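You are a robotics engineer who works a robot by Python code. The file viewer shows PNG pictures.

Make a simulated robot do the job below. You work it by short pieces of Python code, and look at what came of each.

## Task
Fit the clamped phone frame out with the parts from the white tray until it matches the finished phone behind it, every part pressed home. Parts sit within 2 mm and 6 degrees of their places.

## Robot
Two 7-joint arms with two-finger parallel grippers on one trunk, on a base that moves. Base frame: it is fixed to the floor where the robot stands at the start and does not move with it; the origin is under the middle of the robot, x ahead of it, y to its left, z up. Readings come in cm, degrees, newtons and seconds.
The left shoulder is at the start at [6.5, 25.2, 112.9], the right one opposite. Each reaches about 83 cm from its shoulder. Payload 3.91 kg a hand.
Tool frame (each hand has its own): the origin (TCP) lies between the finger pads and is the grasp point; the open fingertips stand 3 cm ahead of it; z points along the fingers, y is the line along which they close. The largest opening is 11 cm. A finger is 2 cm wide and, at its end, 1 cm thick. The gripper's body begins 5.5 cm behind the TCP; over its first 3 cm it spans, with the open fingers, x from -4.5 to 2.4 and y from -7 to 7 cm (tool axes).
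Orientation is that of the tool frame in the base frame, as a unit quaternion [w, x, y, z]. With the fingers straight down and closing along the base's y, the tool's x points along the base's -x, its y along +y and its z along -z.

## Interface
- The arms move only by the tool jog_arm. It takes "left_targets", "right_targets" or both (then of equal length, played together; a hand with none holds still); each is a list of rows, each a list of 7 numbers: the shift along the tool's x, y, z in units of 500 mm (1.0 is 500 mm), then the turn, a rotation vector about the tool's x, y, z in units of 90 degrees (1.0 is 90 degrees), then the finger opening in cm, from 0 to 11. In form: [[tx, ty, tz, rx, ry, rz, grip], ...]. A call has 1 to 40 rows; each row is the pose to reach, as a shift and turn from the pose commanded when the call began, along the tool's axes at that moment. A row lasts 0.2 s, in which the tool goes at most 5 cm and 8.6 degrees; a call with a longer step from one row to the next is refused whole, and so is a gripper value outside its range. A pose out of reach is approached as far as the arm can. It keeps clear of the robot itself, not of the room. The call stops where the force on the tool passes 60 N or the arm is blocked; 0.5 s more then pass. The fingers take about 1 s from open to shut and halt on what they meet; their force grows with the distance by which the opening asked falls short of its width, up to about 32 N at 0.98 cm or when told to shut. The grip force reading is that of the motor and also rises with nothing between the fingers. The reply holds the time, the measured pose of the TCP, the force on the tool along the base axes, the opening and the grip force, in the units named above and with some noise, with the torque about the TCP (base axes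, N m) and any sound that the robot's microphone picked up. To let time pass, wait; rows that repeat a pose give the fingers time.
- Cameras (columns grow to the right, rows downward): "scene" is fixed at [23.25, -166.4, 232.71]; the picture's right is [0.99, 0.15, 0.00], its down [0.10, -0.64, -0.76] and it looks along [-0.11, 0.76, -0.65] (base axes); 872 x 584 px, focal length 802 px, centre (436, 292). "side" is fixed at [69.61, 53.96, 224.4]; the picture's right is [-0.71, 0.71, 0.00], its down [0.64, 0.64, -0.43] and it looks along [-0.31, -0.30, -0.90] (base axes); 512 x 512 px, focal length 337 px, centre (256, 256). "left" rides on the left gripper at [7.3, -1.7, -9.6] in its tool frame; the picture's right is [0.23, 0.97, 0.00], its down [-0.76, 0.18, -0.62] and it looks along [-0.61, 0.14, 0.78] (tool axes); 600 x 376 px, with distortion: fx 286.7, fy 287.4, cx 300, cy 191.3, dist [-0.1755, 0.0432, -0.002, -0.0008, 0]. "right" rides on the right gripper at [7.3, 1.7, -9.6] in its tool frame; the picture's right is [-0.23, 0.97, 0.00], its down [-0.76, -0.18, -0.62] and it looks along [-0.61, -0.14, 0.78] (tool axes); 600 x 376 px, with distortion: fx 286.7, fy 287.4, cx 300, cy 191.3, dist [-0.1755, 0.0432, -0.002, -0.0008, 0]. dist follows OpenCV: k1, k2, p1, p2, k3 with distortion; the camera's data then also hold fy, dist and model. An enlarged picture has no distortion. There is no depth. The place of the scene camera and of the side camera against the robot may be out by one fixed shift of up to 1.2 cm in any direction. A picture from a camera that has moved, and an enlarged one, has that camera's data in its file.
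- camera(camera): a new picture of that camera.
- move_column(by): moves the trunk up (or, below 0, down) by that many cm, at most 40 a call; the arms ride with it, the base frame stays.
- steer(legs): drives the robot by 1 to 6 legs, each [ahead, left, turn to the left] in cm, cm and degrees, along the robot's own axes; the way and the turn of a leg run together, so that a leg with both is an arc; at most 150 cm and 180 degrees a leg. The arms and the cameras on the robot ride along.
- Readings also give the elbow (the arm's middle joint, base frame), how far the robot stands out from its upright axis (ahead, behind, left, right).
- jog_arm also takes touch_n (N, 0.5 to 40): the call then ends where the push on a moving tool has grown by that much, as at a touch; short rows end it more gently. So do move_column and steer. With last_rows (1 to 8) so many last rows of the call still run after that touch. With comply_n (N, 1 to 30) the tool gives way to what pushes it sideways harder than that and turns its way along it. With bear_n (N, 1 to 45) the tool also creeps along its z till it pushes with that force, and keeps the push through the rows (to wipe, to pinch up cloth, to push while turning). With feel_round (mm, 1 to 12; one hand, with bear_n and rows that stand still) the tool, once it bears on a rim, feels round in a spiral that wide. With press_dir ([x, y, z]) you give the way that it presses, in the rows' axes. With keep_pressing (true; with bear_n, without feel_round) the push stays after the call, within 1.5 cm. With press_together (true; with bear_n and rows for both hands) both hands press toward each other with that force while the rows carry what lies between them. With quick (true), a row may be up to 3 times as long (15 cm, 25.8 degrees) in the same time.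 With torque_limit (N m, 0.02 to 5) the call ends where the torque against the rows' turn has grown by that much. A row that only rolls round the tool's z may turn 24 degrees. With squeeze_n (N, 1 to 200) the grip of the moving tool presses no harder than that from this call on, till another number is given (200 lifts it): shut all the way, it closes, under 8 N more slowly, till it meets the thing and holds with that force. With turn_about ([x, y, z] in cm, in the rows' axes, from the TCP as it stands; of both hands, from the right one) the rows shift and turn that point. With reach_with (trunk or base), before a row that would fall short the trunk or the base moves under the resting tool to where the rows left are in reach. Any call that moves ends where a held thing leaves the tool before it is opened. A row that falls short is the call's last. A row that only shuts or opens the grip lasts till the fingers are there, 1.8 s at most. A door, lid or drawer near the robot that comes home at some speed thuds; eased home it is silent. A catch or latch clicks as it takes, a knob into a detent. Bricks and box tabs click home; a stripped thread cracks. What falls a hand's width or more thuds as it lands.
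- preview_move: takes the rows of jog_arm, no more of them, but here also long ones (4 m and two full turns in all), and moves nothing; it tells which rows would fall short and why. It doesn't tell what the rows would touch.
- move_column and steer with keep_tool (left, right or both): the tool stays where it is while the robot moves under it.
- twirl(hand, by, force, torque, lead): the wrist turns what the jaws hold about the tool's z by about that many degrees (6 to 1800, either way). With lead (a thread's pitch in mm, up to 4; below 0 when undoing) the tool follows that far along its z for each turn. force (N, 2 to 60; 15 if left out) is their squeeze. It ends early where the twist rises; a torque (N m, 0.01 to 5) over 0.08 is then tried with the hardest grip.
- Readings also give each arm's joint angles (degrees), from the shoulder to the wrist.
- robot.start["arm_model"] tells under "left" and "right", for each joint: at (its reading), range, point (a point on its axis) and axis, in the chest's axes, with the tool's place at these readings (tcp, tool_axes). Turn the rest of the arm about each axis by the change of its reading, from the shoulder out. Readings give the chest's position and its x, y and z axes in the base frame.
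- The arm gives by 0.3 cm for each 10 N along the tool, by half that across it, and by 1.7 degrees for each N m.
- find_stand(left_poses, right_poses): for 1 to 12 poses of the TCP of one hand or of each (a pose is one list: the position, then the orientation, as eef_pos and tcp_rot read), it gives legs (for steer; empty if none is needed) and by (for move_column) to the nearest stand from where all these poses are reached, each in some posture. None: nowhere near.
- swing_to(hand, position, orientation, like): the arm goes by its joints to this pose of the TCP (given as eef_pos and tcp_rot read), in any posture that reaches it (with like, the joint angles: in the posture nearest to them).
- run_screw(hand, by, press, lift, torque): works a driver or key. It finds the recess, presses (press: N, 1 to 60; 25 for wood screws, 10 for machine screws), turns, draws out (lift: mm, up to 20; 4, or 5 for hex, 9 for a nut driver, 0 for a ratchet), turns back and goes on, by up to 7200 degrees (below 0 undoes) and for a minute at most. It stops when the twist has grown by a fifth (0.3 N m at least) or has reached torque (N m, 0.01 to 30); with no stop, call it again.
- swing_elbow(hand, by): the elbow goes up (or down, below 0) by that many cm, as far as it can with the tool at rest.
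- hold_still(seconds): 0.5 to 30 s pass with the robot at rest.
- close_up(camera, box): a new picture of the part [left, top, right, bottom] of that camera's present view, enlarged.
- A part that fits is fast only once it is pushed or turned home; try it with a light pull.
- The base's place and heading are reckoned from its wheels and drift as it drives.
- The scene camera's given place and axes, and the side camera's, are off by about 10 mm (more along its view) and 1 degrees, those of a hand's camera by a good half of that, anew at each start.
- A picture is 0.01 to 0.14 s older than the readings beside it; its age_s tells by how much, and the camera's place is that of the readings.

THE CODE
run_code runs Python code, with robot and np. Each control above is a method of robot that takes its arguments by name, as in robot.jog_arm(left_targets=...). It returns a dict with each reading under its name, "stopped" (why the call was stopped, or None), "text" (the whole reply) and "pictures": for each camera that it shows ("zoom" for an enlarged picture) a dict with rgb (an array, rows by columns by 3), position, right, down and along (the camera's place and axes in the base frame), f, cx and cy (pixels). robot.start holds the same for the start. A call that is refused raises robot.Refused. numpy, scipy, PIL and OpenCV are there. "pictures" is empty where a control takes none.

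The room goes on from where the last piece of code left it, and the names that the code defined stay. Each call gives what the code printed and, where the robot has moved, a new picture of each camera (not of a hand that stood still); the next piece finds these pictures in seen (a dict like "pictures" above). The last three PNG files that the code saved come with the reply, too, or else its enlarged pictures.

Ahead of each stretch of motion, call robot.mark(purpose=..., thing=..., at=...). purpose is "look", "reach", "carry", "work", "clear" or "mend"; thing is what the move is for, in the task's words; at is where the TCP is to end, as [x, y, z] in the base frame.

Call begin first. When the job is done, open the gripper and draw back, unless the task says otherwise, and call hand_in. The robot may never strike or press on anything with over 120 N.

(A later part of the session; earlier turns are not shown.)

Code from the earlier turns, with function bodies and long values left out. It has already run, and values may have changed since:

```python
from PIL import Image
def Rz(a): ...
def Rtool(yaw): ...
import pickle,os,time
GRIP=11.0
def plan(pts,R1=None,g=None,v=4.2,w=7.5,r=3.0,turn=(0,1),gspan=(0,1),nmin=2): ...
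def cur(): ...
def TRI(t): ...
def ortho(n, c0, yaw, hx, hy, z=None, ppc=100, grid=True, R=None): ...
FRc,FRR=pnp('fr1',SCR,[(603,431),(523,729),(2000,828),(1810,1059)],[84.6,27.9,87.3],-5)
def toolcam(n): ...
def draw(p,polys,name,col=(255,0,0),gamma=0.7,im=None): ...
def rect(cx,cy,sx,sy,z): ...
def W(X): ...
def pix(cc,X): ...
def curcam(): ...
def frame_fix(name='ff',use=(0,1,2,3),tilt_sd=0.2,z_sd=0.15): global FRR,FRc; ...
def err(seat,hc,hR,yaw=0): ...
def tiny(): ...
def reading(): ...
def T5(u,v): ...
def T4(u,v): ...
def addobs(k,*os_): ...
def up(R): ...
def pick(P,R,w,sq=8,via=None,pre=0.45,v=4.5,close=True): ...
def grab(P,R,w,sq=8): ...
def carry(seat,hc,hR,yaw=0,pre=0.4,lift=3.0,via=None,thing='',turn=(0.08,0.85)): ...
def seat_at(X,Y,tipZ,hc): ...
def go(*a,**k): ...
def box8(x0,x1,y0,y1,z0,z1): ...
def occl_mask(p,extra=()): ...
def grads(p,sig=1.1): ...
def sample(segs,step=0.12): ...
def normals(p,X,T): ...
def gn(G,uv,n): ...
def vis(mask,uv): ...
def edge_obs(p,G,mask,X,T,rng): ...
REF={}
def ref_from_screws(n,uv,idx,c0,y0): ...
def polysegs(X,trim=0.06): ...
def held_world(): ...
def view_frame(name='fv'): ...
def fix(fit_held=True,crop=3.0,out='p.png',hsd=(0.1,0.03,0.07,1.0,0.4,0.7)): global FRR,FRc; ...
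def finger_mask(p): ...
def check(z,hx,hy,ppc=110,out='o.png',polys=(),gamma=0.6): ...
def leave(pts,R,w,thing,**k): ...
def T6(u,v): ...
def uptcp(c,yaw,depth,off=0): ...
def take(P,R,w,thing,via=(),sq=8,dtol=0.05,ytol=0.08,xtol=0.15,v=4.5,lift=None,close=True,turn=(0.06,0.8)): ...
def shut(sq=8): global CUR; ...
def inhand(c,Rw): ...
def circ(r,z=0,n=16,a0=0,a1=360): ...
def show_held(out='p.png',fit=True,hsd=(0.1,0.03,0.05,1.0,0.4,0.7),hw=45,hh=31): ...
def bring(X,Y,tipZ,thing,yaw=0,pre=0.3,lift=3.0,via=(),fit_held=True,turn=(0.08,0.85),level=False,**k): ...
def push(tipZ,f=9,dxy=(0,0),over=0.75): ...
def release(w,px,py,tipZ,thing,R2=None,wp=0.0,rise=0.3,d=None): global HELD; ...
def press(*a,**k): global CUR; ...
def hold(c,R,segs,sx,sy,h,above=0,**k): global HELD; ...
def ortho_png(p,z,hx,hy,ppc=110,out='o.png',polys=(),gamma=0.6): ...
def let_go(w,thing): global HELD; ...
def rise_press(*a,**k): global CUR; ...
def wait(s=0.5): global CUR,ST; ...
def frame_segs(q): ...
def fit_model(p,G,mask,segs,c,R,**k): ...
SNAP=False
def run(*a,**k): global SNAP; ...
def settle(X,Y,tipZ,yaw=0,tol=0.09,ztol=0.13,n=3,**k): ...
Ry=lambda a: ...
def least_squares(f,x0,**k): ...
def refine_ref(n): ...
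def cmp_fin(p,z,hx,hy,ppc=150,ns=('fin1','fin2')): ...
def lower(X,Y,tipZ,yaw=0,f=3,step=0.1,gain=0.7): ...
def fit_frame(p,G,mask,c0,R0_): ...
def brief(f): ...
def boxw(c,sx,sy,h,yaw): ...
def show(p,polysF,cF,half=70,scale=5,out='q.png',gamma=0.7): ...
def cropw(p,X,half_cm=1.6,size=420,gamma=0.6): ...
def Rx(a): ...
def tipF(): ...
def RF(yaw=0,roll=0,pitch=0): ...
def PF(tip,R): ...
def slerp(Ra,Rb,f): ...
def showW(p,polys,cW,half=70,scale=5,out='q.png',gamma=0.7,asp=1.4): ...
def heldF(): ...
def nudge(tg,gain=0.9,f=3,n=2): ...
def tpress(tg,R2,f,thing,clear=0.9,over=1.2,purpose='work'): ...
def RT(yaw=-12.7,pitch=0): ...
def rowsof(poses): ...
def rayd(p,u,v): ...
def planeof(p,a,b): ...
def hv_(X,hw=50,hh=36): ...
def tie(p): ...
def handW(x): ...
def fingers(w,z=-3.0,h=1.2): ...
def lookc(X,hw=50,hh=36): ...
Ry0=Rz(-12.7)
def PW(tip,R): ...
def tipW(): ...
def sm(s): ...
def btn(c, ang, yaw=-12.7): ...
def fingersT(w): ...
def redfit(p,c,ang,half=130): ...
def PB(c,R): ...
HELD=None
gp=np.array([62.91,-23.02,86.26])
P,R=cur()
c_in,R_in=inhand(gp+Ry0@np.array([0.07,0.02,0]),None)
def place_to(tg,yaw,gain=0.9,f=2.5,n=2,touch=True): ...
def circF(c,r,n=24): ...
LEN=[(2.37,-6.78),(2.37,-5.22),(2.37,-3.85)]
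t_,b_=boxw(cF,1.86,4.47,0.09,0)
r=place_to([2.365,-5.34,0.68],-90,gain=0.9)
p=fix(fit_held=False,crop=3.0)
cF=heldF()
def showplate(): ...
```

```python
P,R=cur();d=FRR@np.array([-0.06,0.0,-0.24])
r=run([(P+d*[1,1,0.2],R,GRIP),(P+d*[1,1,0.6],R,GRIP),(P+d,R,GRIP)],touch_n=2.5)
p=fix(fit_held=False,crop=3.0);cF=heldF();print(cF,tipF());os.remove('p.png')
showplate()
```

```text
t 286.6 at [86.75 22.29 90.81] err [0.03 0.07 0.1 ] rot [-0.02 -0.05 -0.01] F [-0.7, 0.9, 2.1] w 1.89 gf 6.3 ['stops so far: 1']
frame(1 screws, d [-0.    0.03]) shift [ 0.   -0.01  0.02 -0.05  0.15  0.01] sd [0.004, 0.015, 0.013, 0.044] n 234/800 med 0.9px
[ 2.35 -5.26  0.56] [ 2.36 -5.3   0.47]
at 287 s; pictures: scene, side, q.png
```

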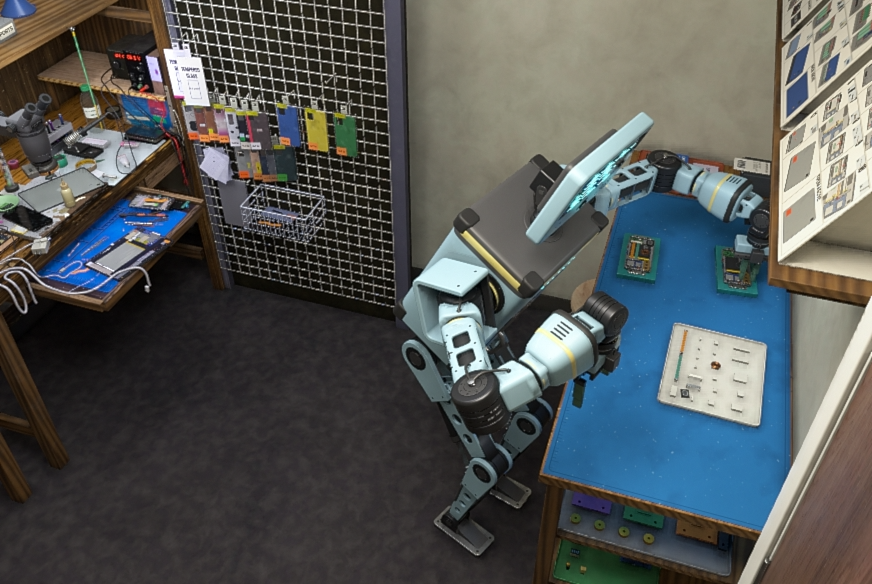

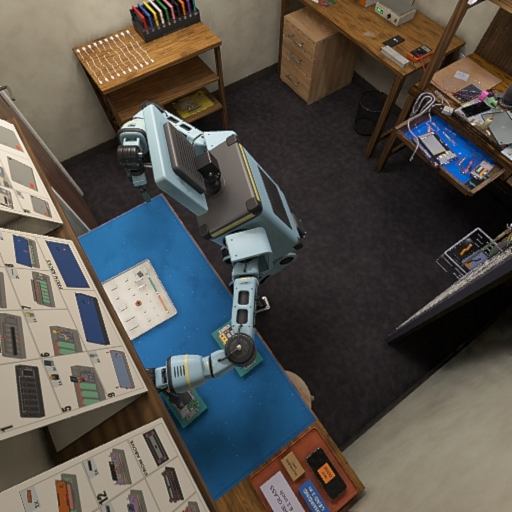

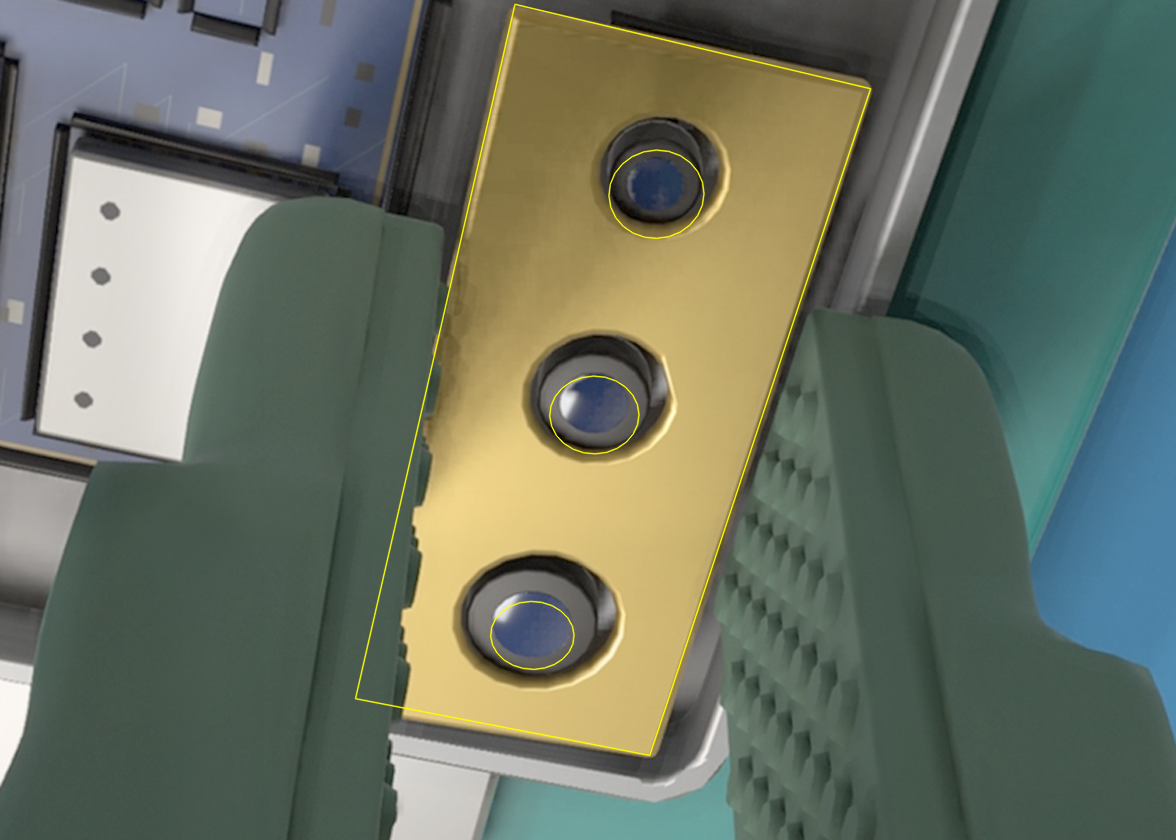

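```python
let_go(2.3,'gold camera plate')
p=fix(fit_held=False,crop=3.0);os.remove('p.png')
t_,b_=boxw([2.36,-5.35,0.39],1.86,4.47,0.09,0)
show(p,[t_],[2.36,-5.35,0.39],half=300,scale=1.3,gamma=0.6)
```

```text
t 287.2 at [86.75 22.29 90.79] err [-0.   -0.   -0.01] rot [-0.   -0.01  0.  ] F [-0.4, -0.1, -0.1] w 2.29 gf 0.1 ['stops so far: 1']
frame(0 screws, d [0. 0.]) shift [ 0.01  0.03  0.04 -0.05  0.09 -0.03] sd [0.004, 0.012, 0.013, 0.039] n 242/800 med 0.8px
at 287 s; pictures: scene, left, side, q.png
```

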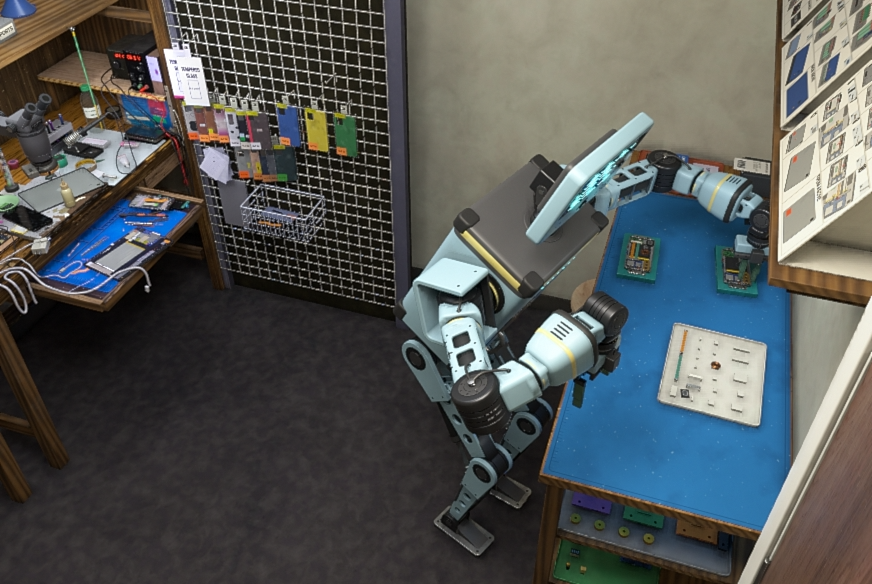

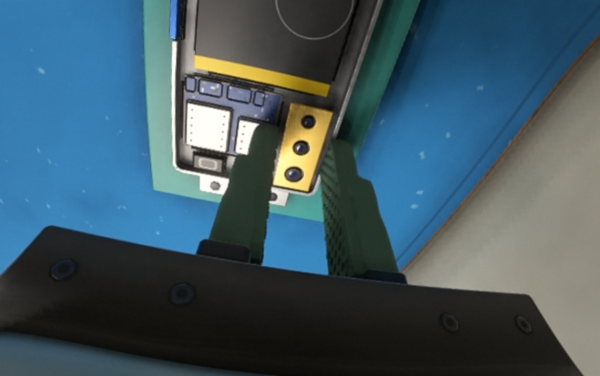

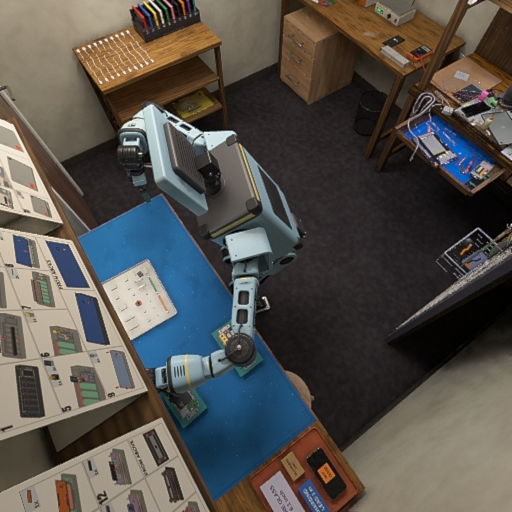

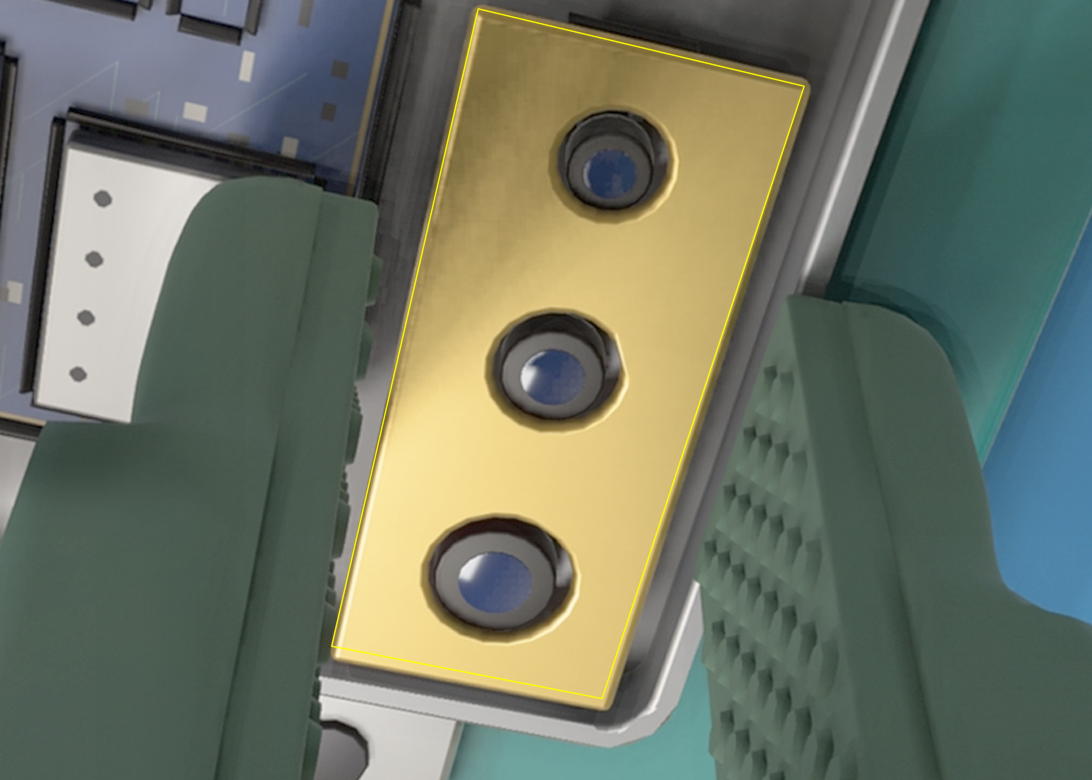

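```python
P,R=cur();t0=tipF();tg=np.array([2.36,-5.25,0.47])
robot.mark(purpose='work',thing='gold camera plate',at=list(PF(tg,R)))
poses=[(PF(t0+[0,0,0.4],R),R,2.3),(PF(tg+[0,0,0.55],R),R,1.1),(PF(tg+[0,0,0.35],R),R,1.1)]
for dz in [0.15]+list(np.arange(0.0,-1.0,-0.13)): poses.append((PF(tg+[0,0,dz],R),R,1.1))
r=run(poses,touch_n=10);print(SNAP)
p=fix(fit_held=False,crop=3.0);print(tipF())
```

```text
t 289.5 at [86.75 22.2  91.08] err [-0.01 -0.15  1.16] rot [ 0.01 -0.09  0.03] F [0.7, 0.3, 3.0] w 1.08 gf 0.0 ['stops so far: 1', 'stopped in row 9 (left hand): the force on the tool changed ']
False
frame(1 screws, d [-0.03 -0.1 ]) shift [ 0.01  0.05  0.07  0.01  0.1  -0.01] sd [0.004, 0.015, 0.013, 0.046] n 247/800 med 0.7px
[ 2.37 -5.32  0.68]
at 289 s; pictures: scene, left, side, p.png
```

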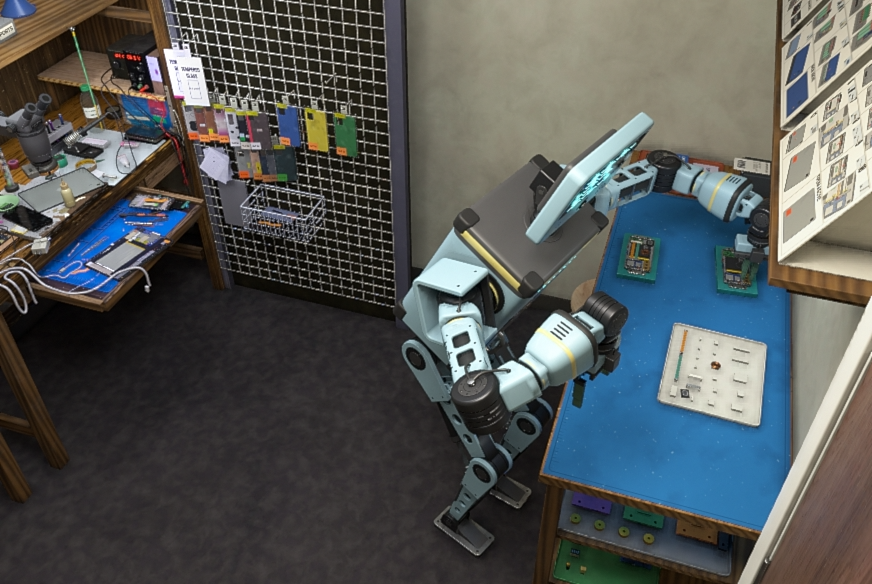

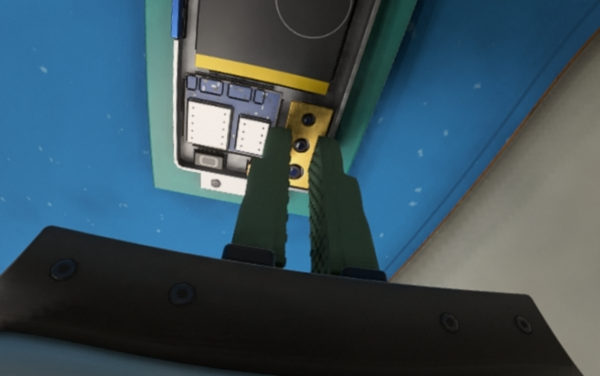

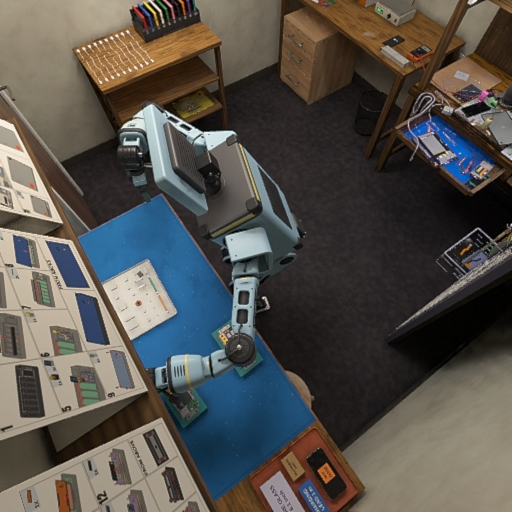

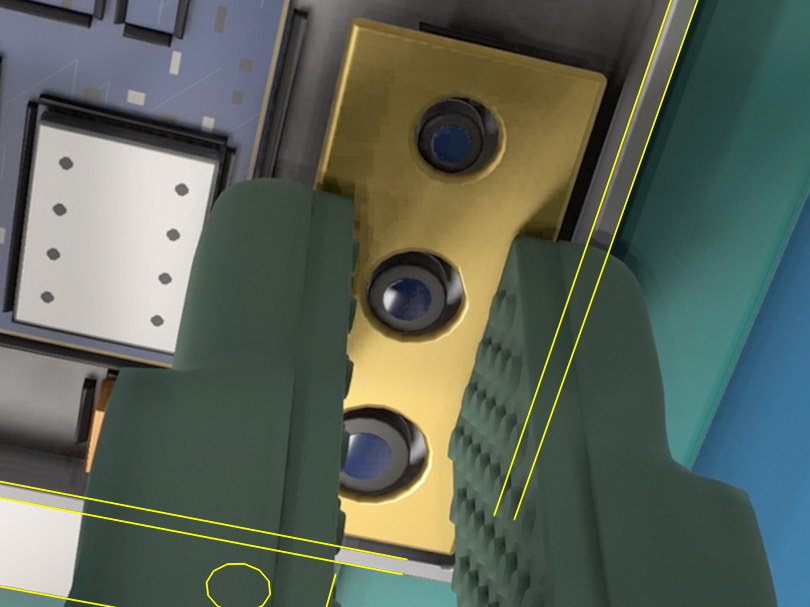

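```python
im=ortho(p,FRc,0,(1.1,3.9),(-7.9,-2.8),z=0.56,R=FRR,ppc=280)
Image.fromarray((255*(im/255.)**0.5).astype(np.uint8)).save('o.png')
a=ortho(REF['fin1'][0],REF['fin1'][1],0,(1.1,3.9),(-7.9,-2.8),z=0.56,R=REF['fin1'][2],ppc=280)
b=ortho(REF['fin2'][0],REF['fin2'][1],0,(1.1,3.9),(-7.9,-2.8),z=0.56,R=REF['fin2'][2],ppc=280)
Image.fromarray((255*(np.vstack([a,b])/255.)**0.5).astype(np.uint8)).save('a.png')
print('cam in frame',FRR.T@(p['position']-FRc))
for n in ('fin1','fin2'): print(n,REF[n][2].T@(REF[n][0]['position']-REF[n][1]))
```

```text
cam in frame [ 0.73  1.44 12.54]
fin1 [-6.05  4.49 19.36]
fin2 [-7.39 -7.03 18.75]
at 289 s; pictures: o.png, a.png
```

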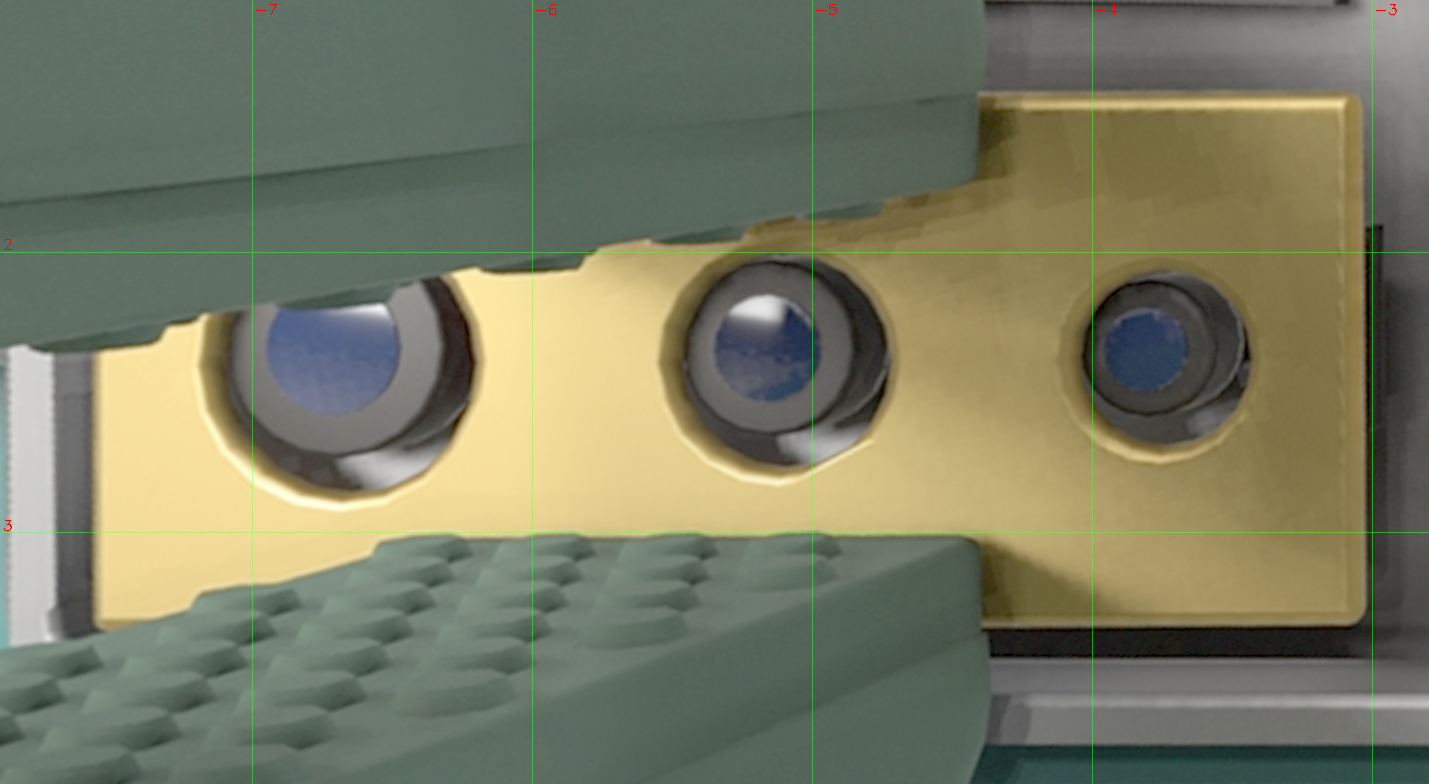

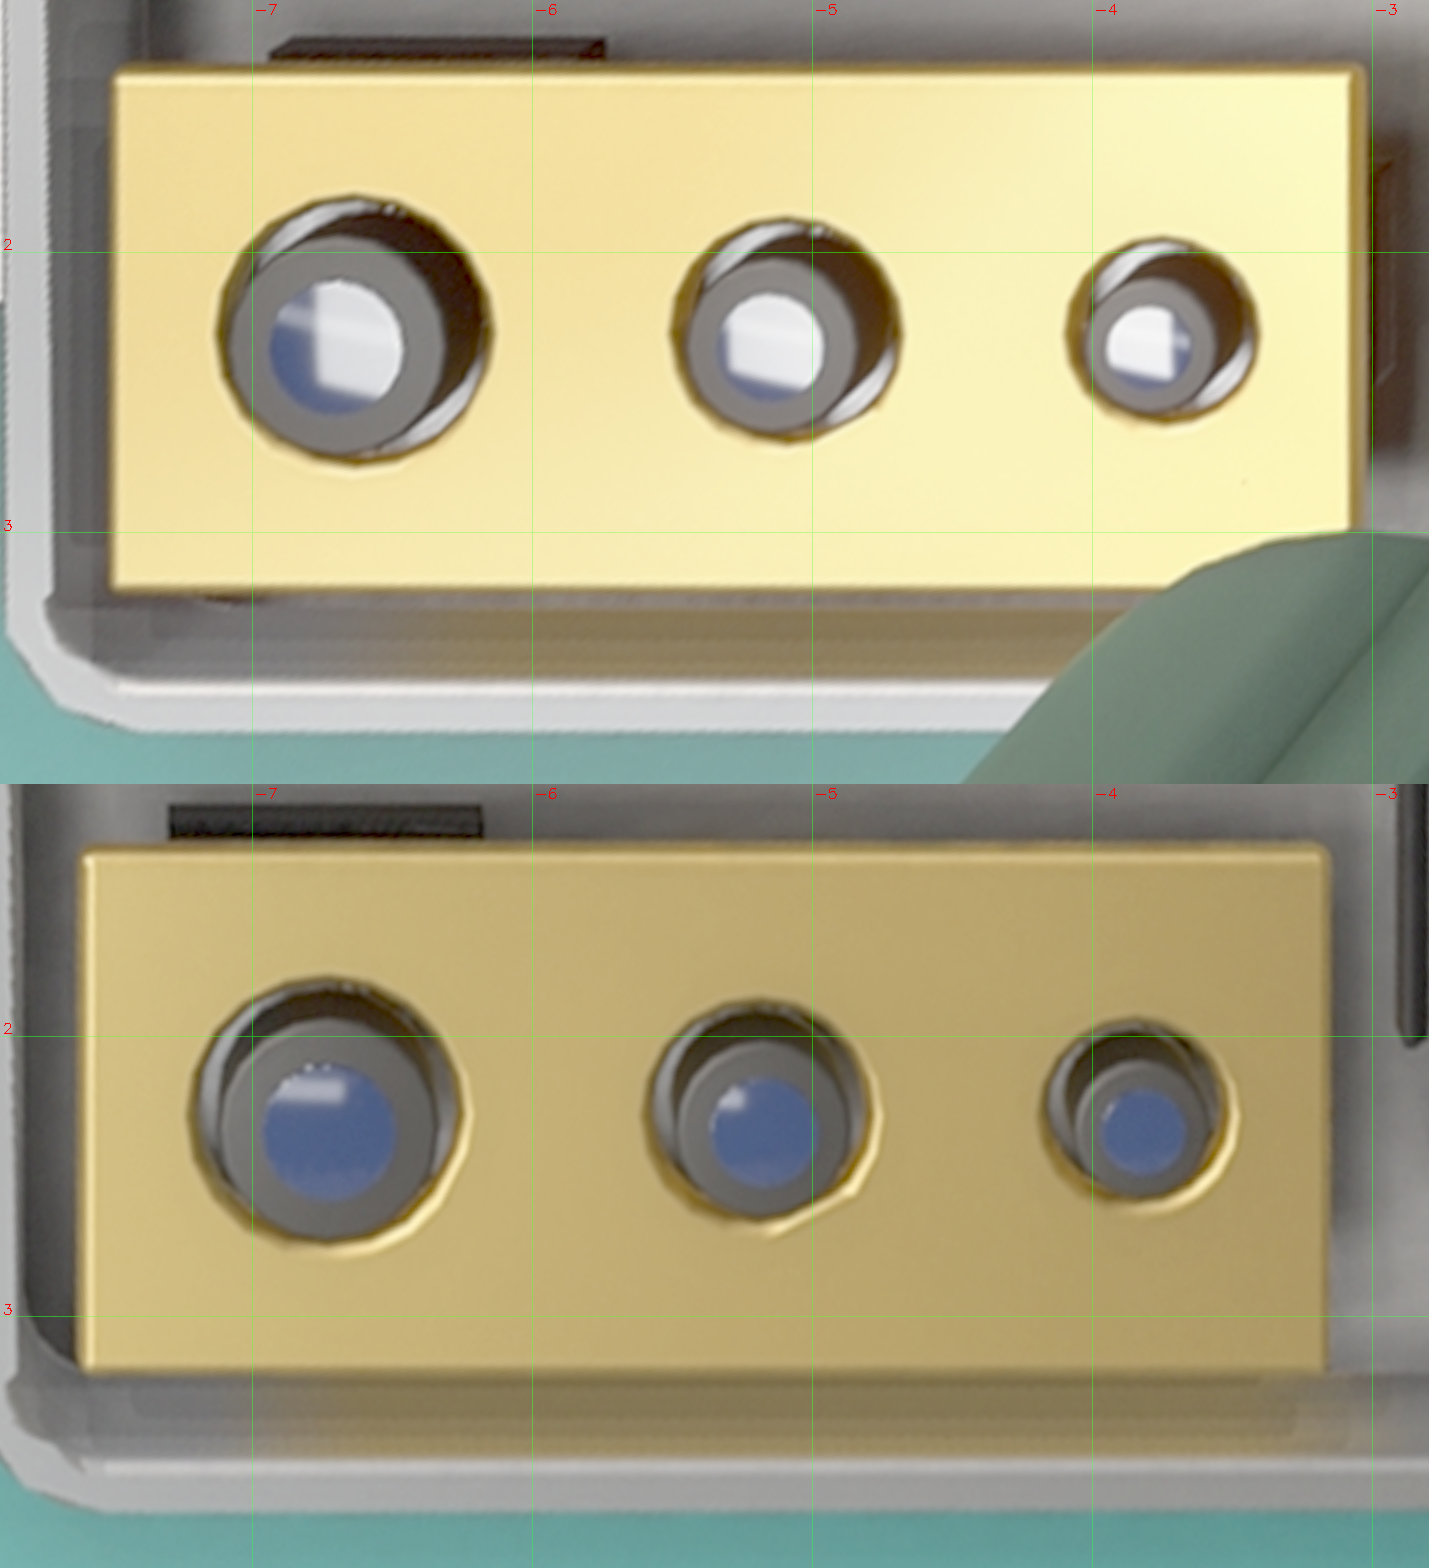

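```python
P,R=cur();d=FRR@np.array([-0.06,-0.13,0])
robot.mark(purpose='work',thing='gold camera plate',at=list(P+d+[0,0,-0.26]))
r=run([(P+d*0.5,R,GRIP),(P+d,R,GRIP)]+[(P+d+[0,0,-z],R,GRIP) for z in (0.1,0.22,0.35,0.48,0.61,0.74,0.87)],touch_n=8);print(SNAP)
p=fix(fit_held=False,crop=3.0);print(tipF())
```

```text
t 291.7 at [86.62 22.05 90.85] err [-0.06 -0.03  0.64] rot [0.   0.12 0.06] F [-0.2, -0.8, 0.4] w 1.07 gf 0.0 ['heard: snap', 'stops so far: 1', 'stopped in row 9 (left hand): the force on the tool changed ']
True
frame(1 screws, d [-0.05 -0.06]) shift [ 0.01  0.04  0.06  0.07  0.09 -0.  ] sd [0.005, 0.014, 0.013, 0.046] n 236/800 med 0.7px
[ 2.28 -5.51  0.47]
at 292 s; pictures: scene, side, p.png
```

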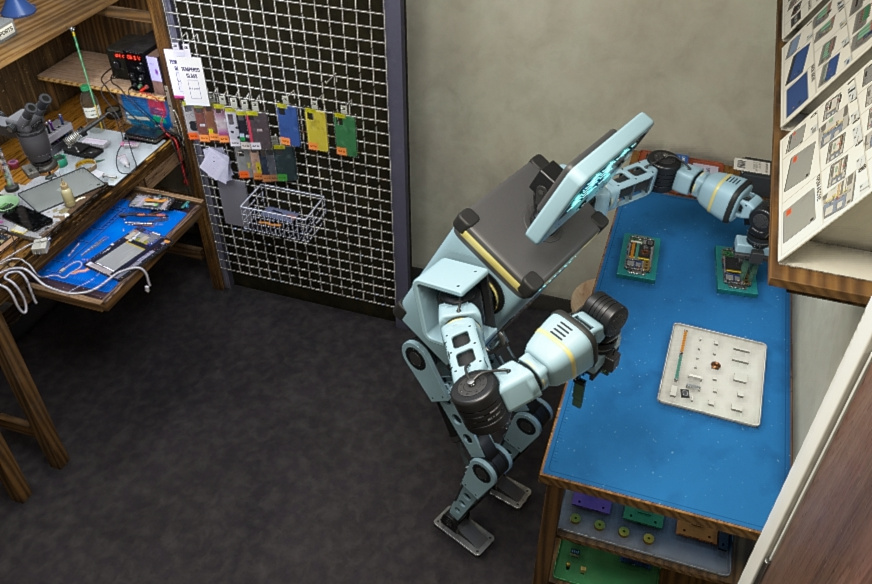

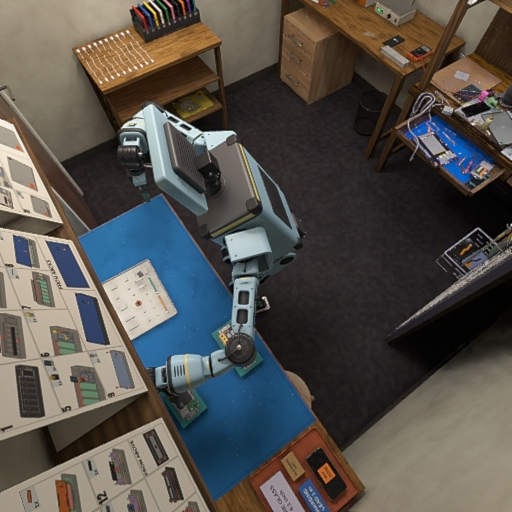

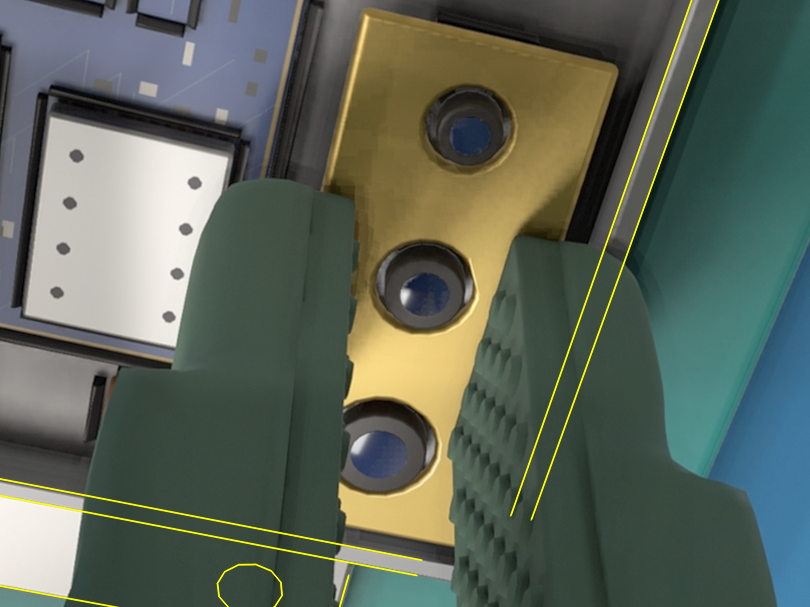

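```python
im=cmp_fin(p,0.26,(-3.9,3.9),(-3.6,3.0),ppc=95)
Image.fromarray((255*(np.asarray(im)/255.)**0.55).astype(np.uint8)).save('a.png')
print(im.shape)
```

```text
(741, 1881, 3)
at 292 s; pictures: a.png
```

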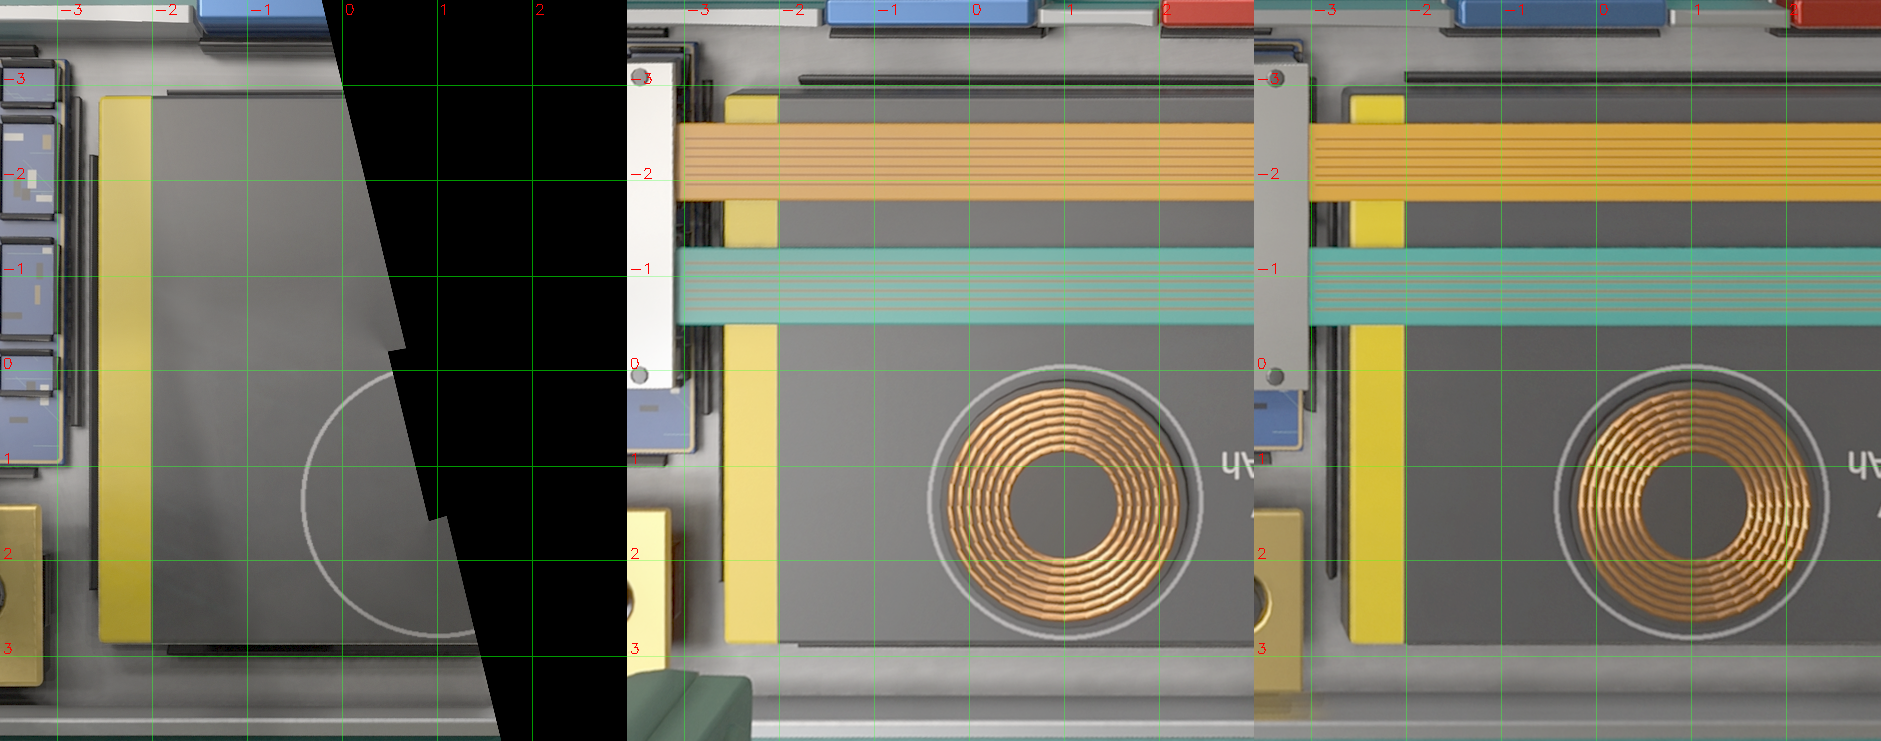

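```python
sp=np.array([65.70,-23.27,85.92]);R2=Rtool(-91.0)
tg=np.array([65.70,-22.95,85.92-0.15])
P,R=cur()
robot.mark(purpose='reach',thing='speaker',at=list(PW(tg,R2)))
Ph=PW(tg+[0,0,1.25],R2)
poses=[(P+[0,0,0.6],R,GRIP)]+plan([P+[0,0,3.2],Ph+[2,6,4.5],Ph+[0,0,1.2]],R1=R2,g=2.4,v=4.5,r=2.0,turn=(0.08,0.9),gspan=(0.1,0.8))
poses+=[(Ph+[0,0,0.4],R2,2.4),(Ph,R2,2.4)]
r=run(poses,squeeze_n=200);print(r['stopped'],tipW())
p=lookc(sp,90,65)
im=ortho(p,sp,-1,(-4.2,4),(-3.6,3.6),z=0,ppc=130)
Image.fromarray((255*(im/255.)**0.7).astype(np.uint8)).save('o.png')
t_,b_=boxw(sp,2.0,2.57,0.46,-1)
showW(p,[t_],sp,half=330,scale=1.3,asp=1.5)
```

```text
t 295.8 at [ 65.93 -22.68  90.  ] err [ 0.23  0.27 -0.08] rot [-0.18  0.26  0.27] F [-0.1, -0.2, 1.0] w 2.4 gf 0.0 ['stops so far: 1']
None [ 65.92 -22.69  86.94]
at 296 s; pictures: scene, left, side, o.png, q.png
```

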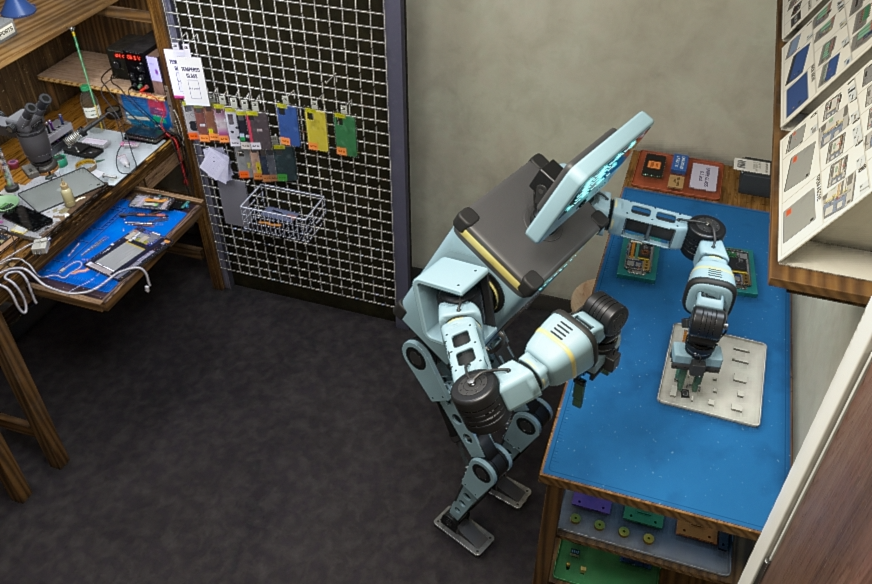

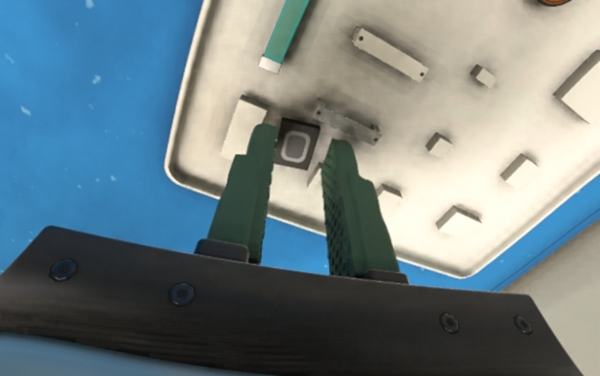

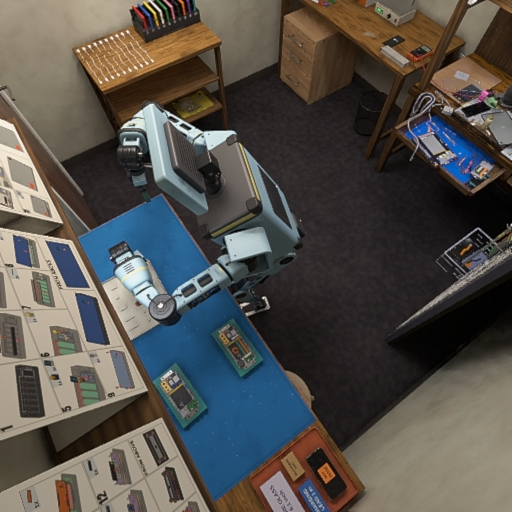

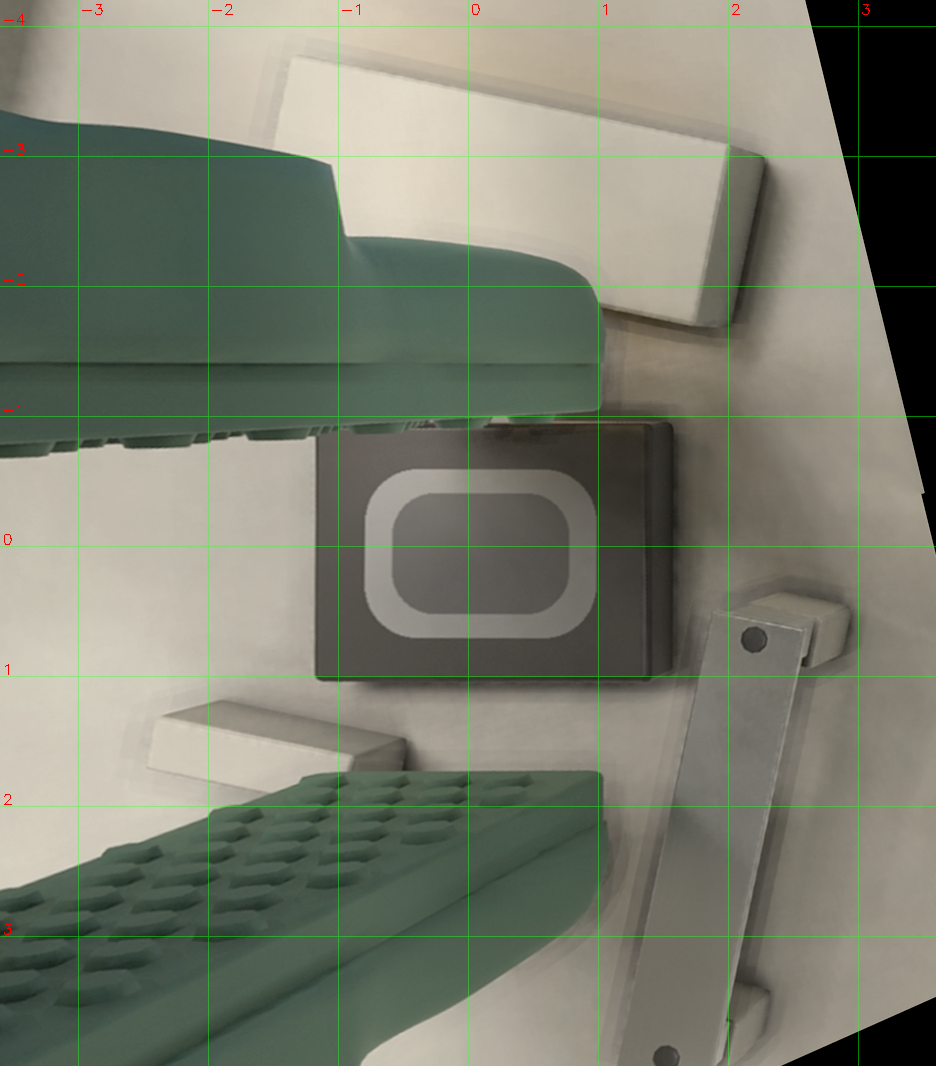

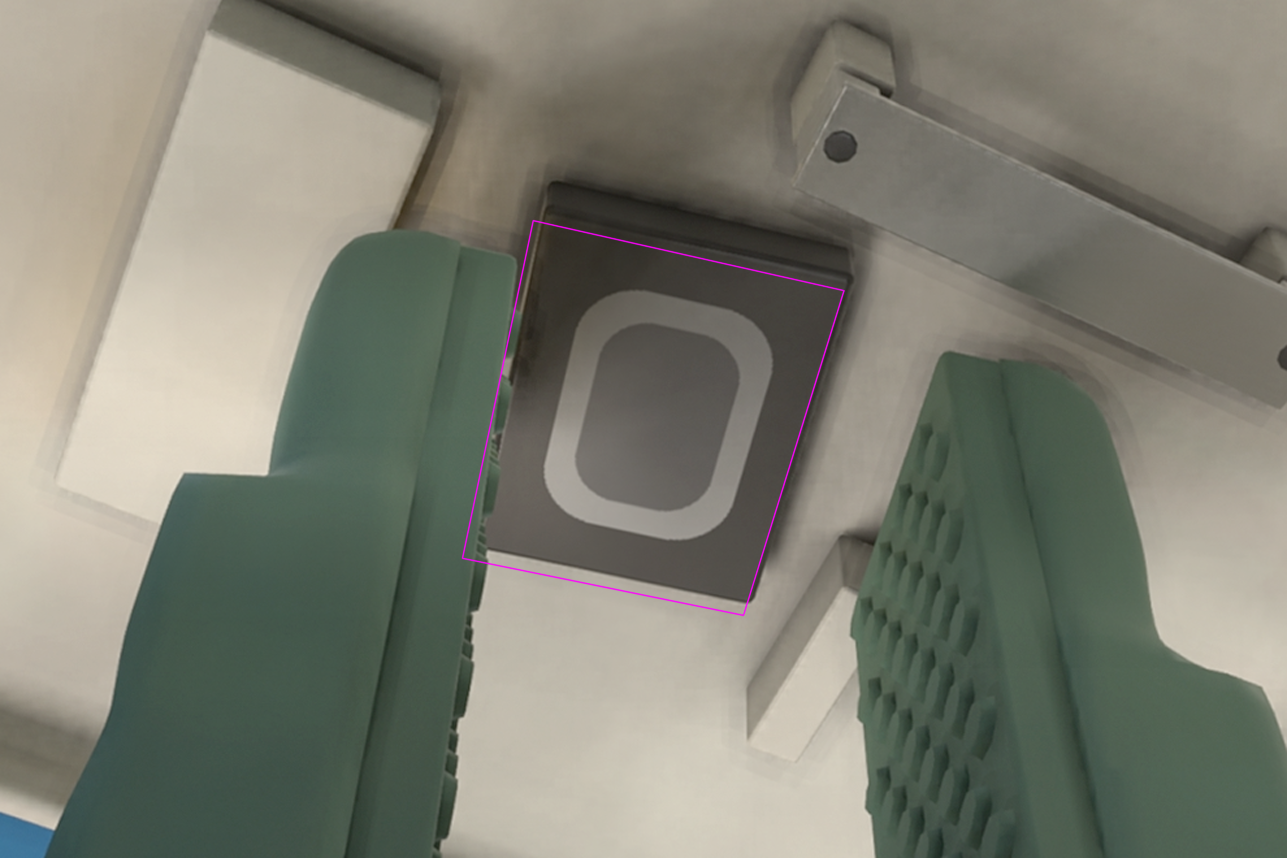

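```python
Rs=Rz(-1)
sp=sp+Rs@np.array([0.05,0.10,0]);P,R=cur();R2=Rtool(-91.0)
tg=sp+Rs@np.array([-0.05,-0.15,0]);mv=Rs@np.array([-0.35,-1.15,0])
robot.mark(purpose='work',thing='speaker',at=list(PW(tg+mv,R2)))
t0=tipW()
poses=[(PW([(t0[0]+tg[0])/2,(t0[1]+tg[1])/2,t0[2]],R2),R2,0.0),(PW(tg+[0,0,0.95],R2),R2,0.0),(PW(tg+[0,0,0.6],R2),R2,0.0)]
poses+=[(PW(tg+[0,0,z],R2),R2,0.0) for z in (0.3,0.12,-0.03,-0.16,-0.29)]
r=run(poses,touch_n=2.5);print(tipW()-sp)
if r['stopped'] and tipW()[2]<86.1:
    P,R=cur()
    r=run([(P+mv*f,R,0.0) for f in (0.15,0.45,0.8,1.0)],bear_n=3);print(tipW()-sp)
p=lookc(sp+mv,80,60)
t_,b_=boxw(sp+mv,2.0,2.57,0.46,-1)
showW(p,[t_],sp+mv,half=300,scale=1.3,asp=1.5)
```

```text
t 297.8 at [ 65.56 -23.58  89.07] err [-0.14 -0.26  0.38] rot [-0.11 -0.17 -0.26] F [-0.4, 0.4, 2.0] w 0.0 gf 24.7 ['stops so far: 1']
[-0.19 -0.42  0.09]
at 298 s; pictures: scene, left, side, q.png
```

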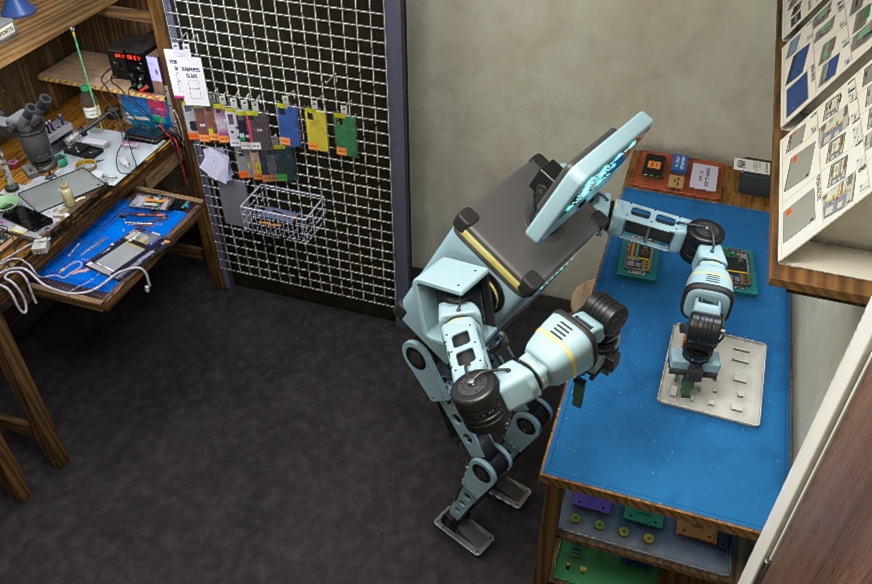

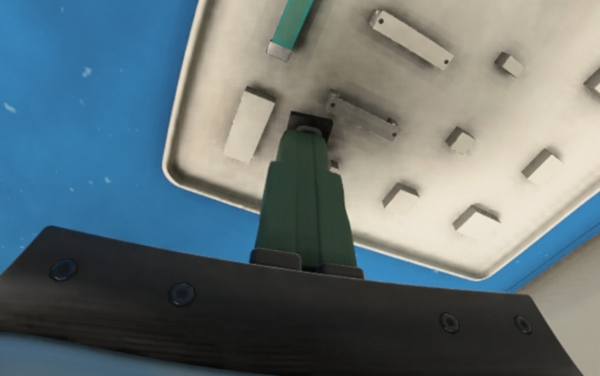

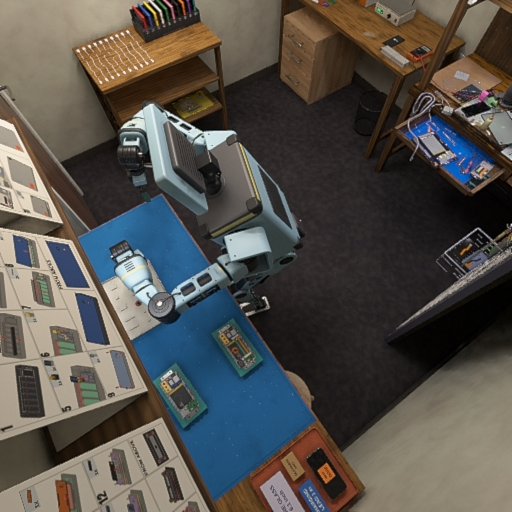

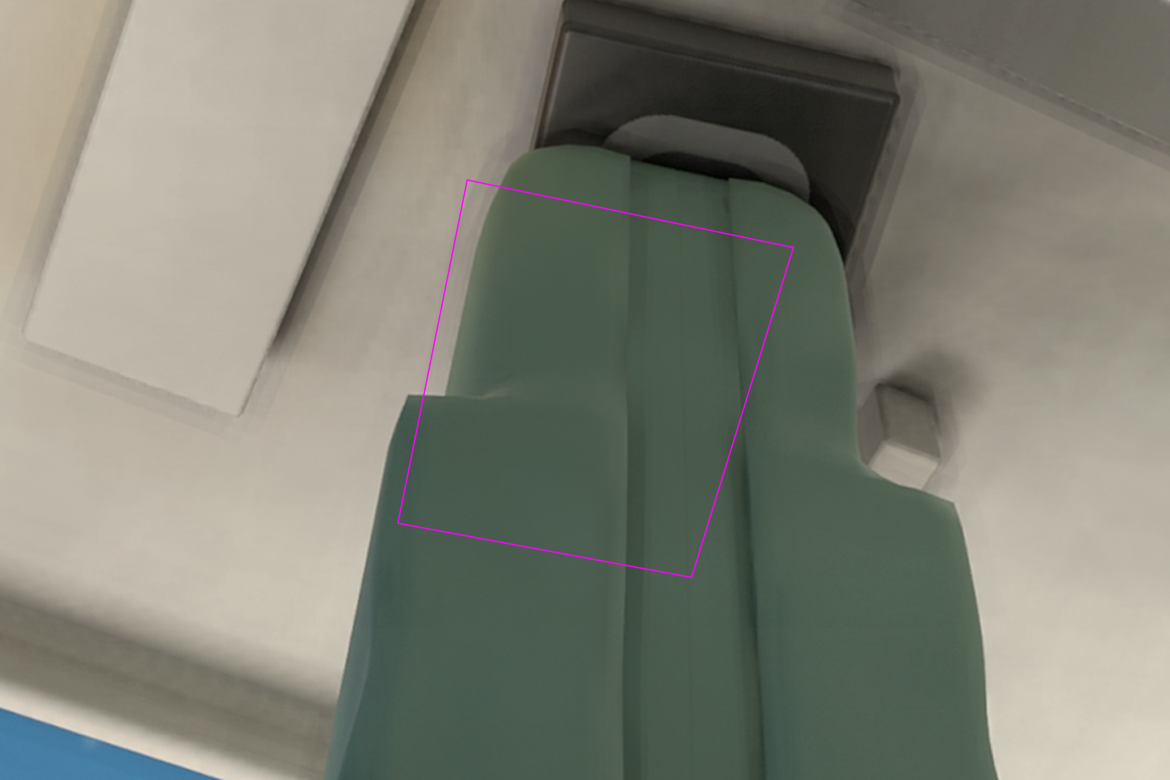

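```python
P,R=cur()
r=run([(P+mv*f,R,0.0) for f in (0.15,0.45,0.8,1.0)],bear_n=3);print(tipW()-sp,r['text'].split('\n')[-2:])
p=lookc(sp+mv,80,60)
showW(p,[t_],sp+mv,half=300,scale=1.3,asp=1.5)
```

```text
t 299.0 at [ 65.23 -24.67  89.01] err [ 0.04  0.05 -0.06] rot [ 0.13 -0.02  0.01] F [0.6, 0.9, 2.8] w 0.0 gf 24.8 ['stops so far: 1']
[-0.52 -1.5   0.03] ['chest axes: [[0.7689, -0.4436, -0.4605], [0.4998, 0.8662, 0.0], [0.3988, -0.2301, 0.8877]]', 'stops so far: 1']
at 299 s; pictures: scene, left, side, q.png
```

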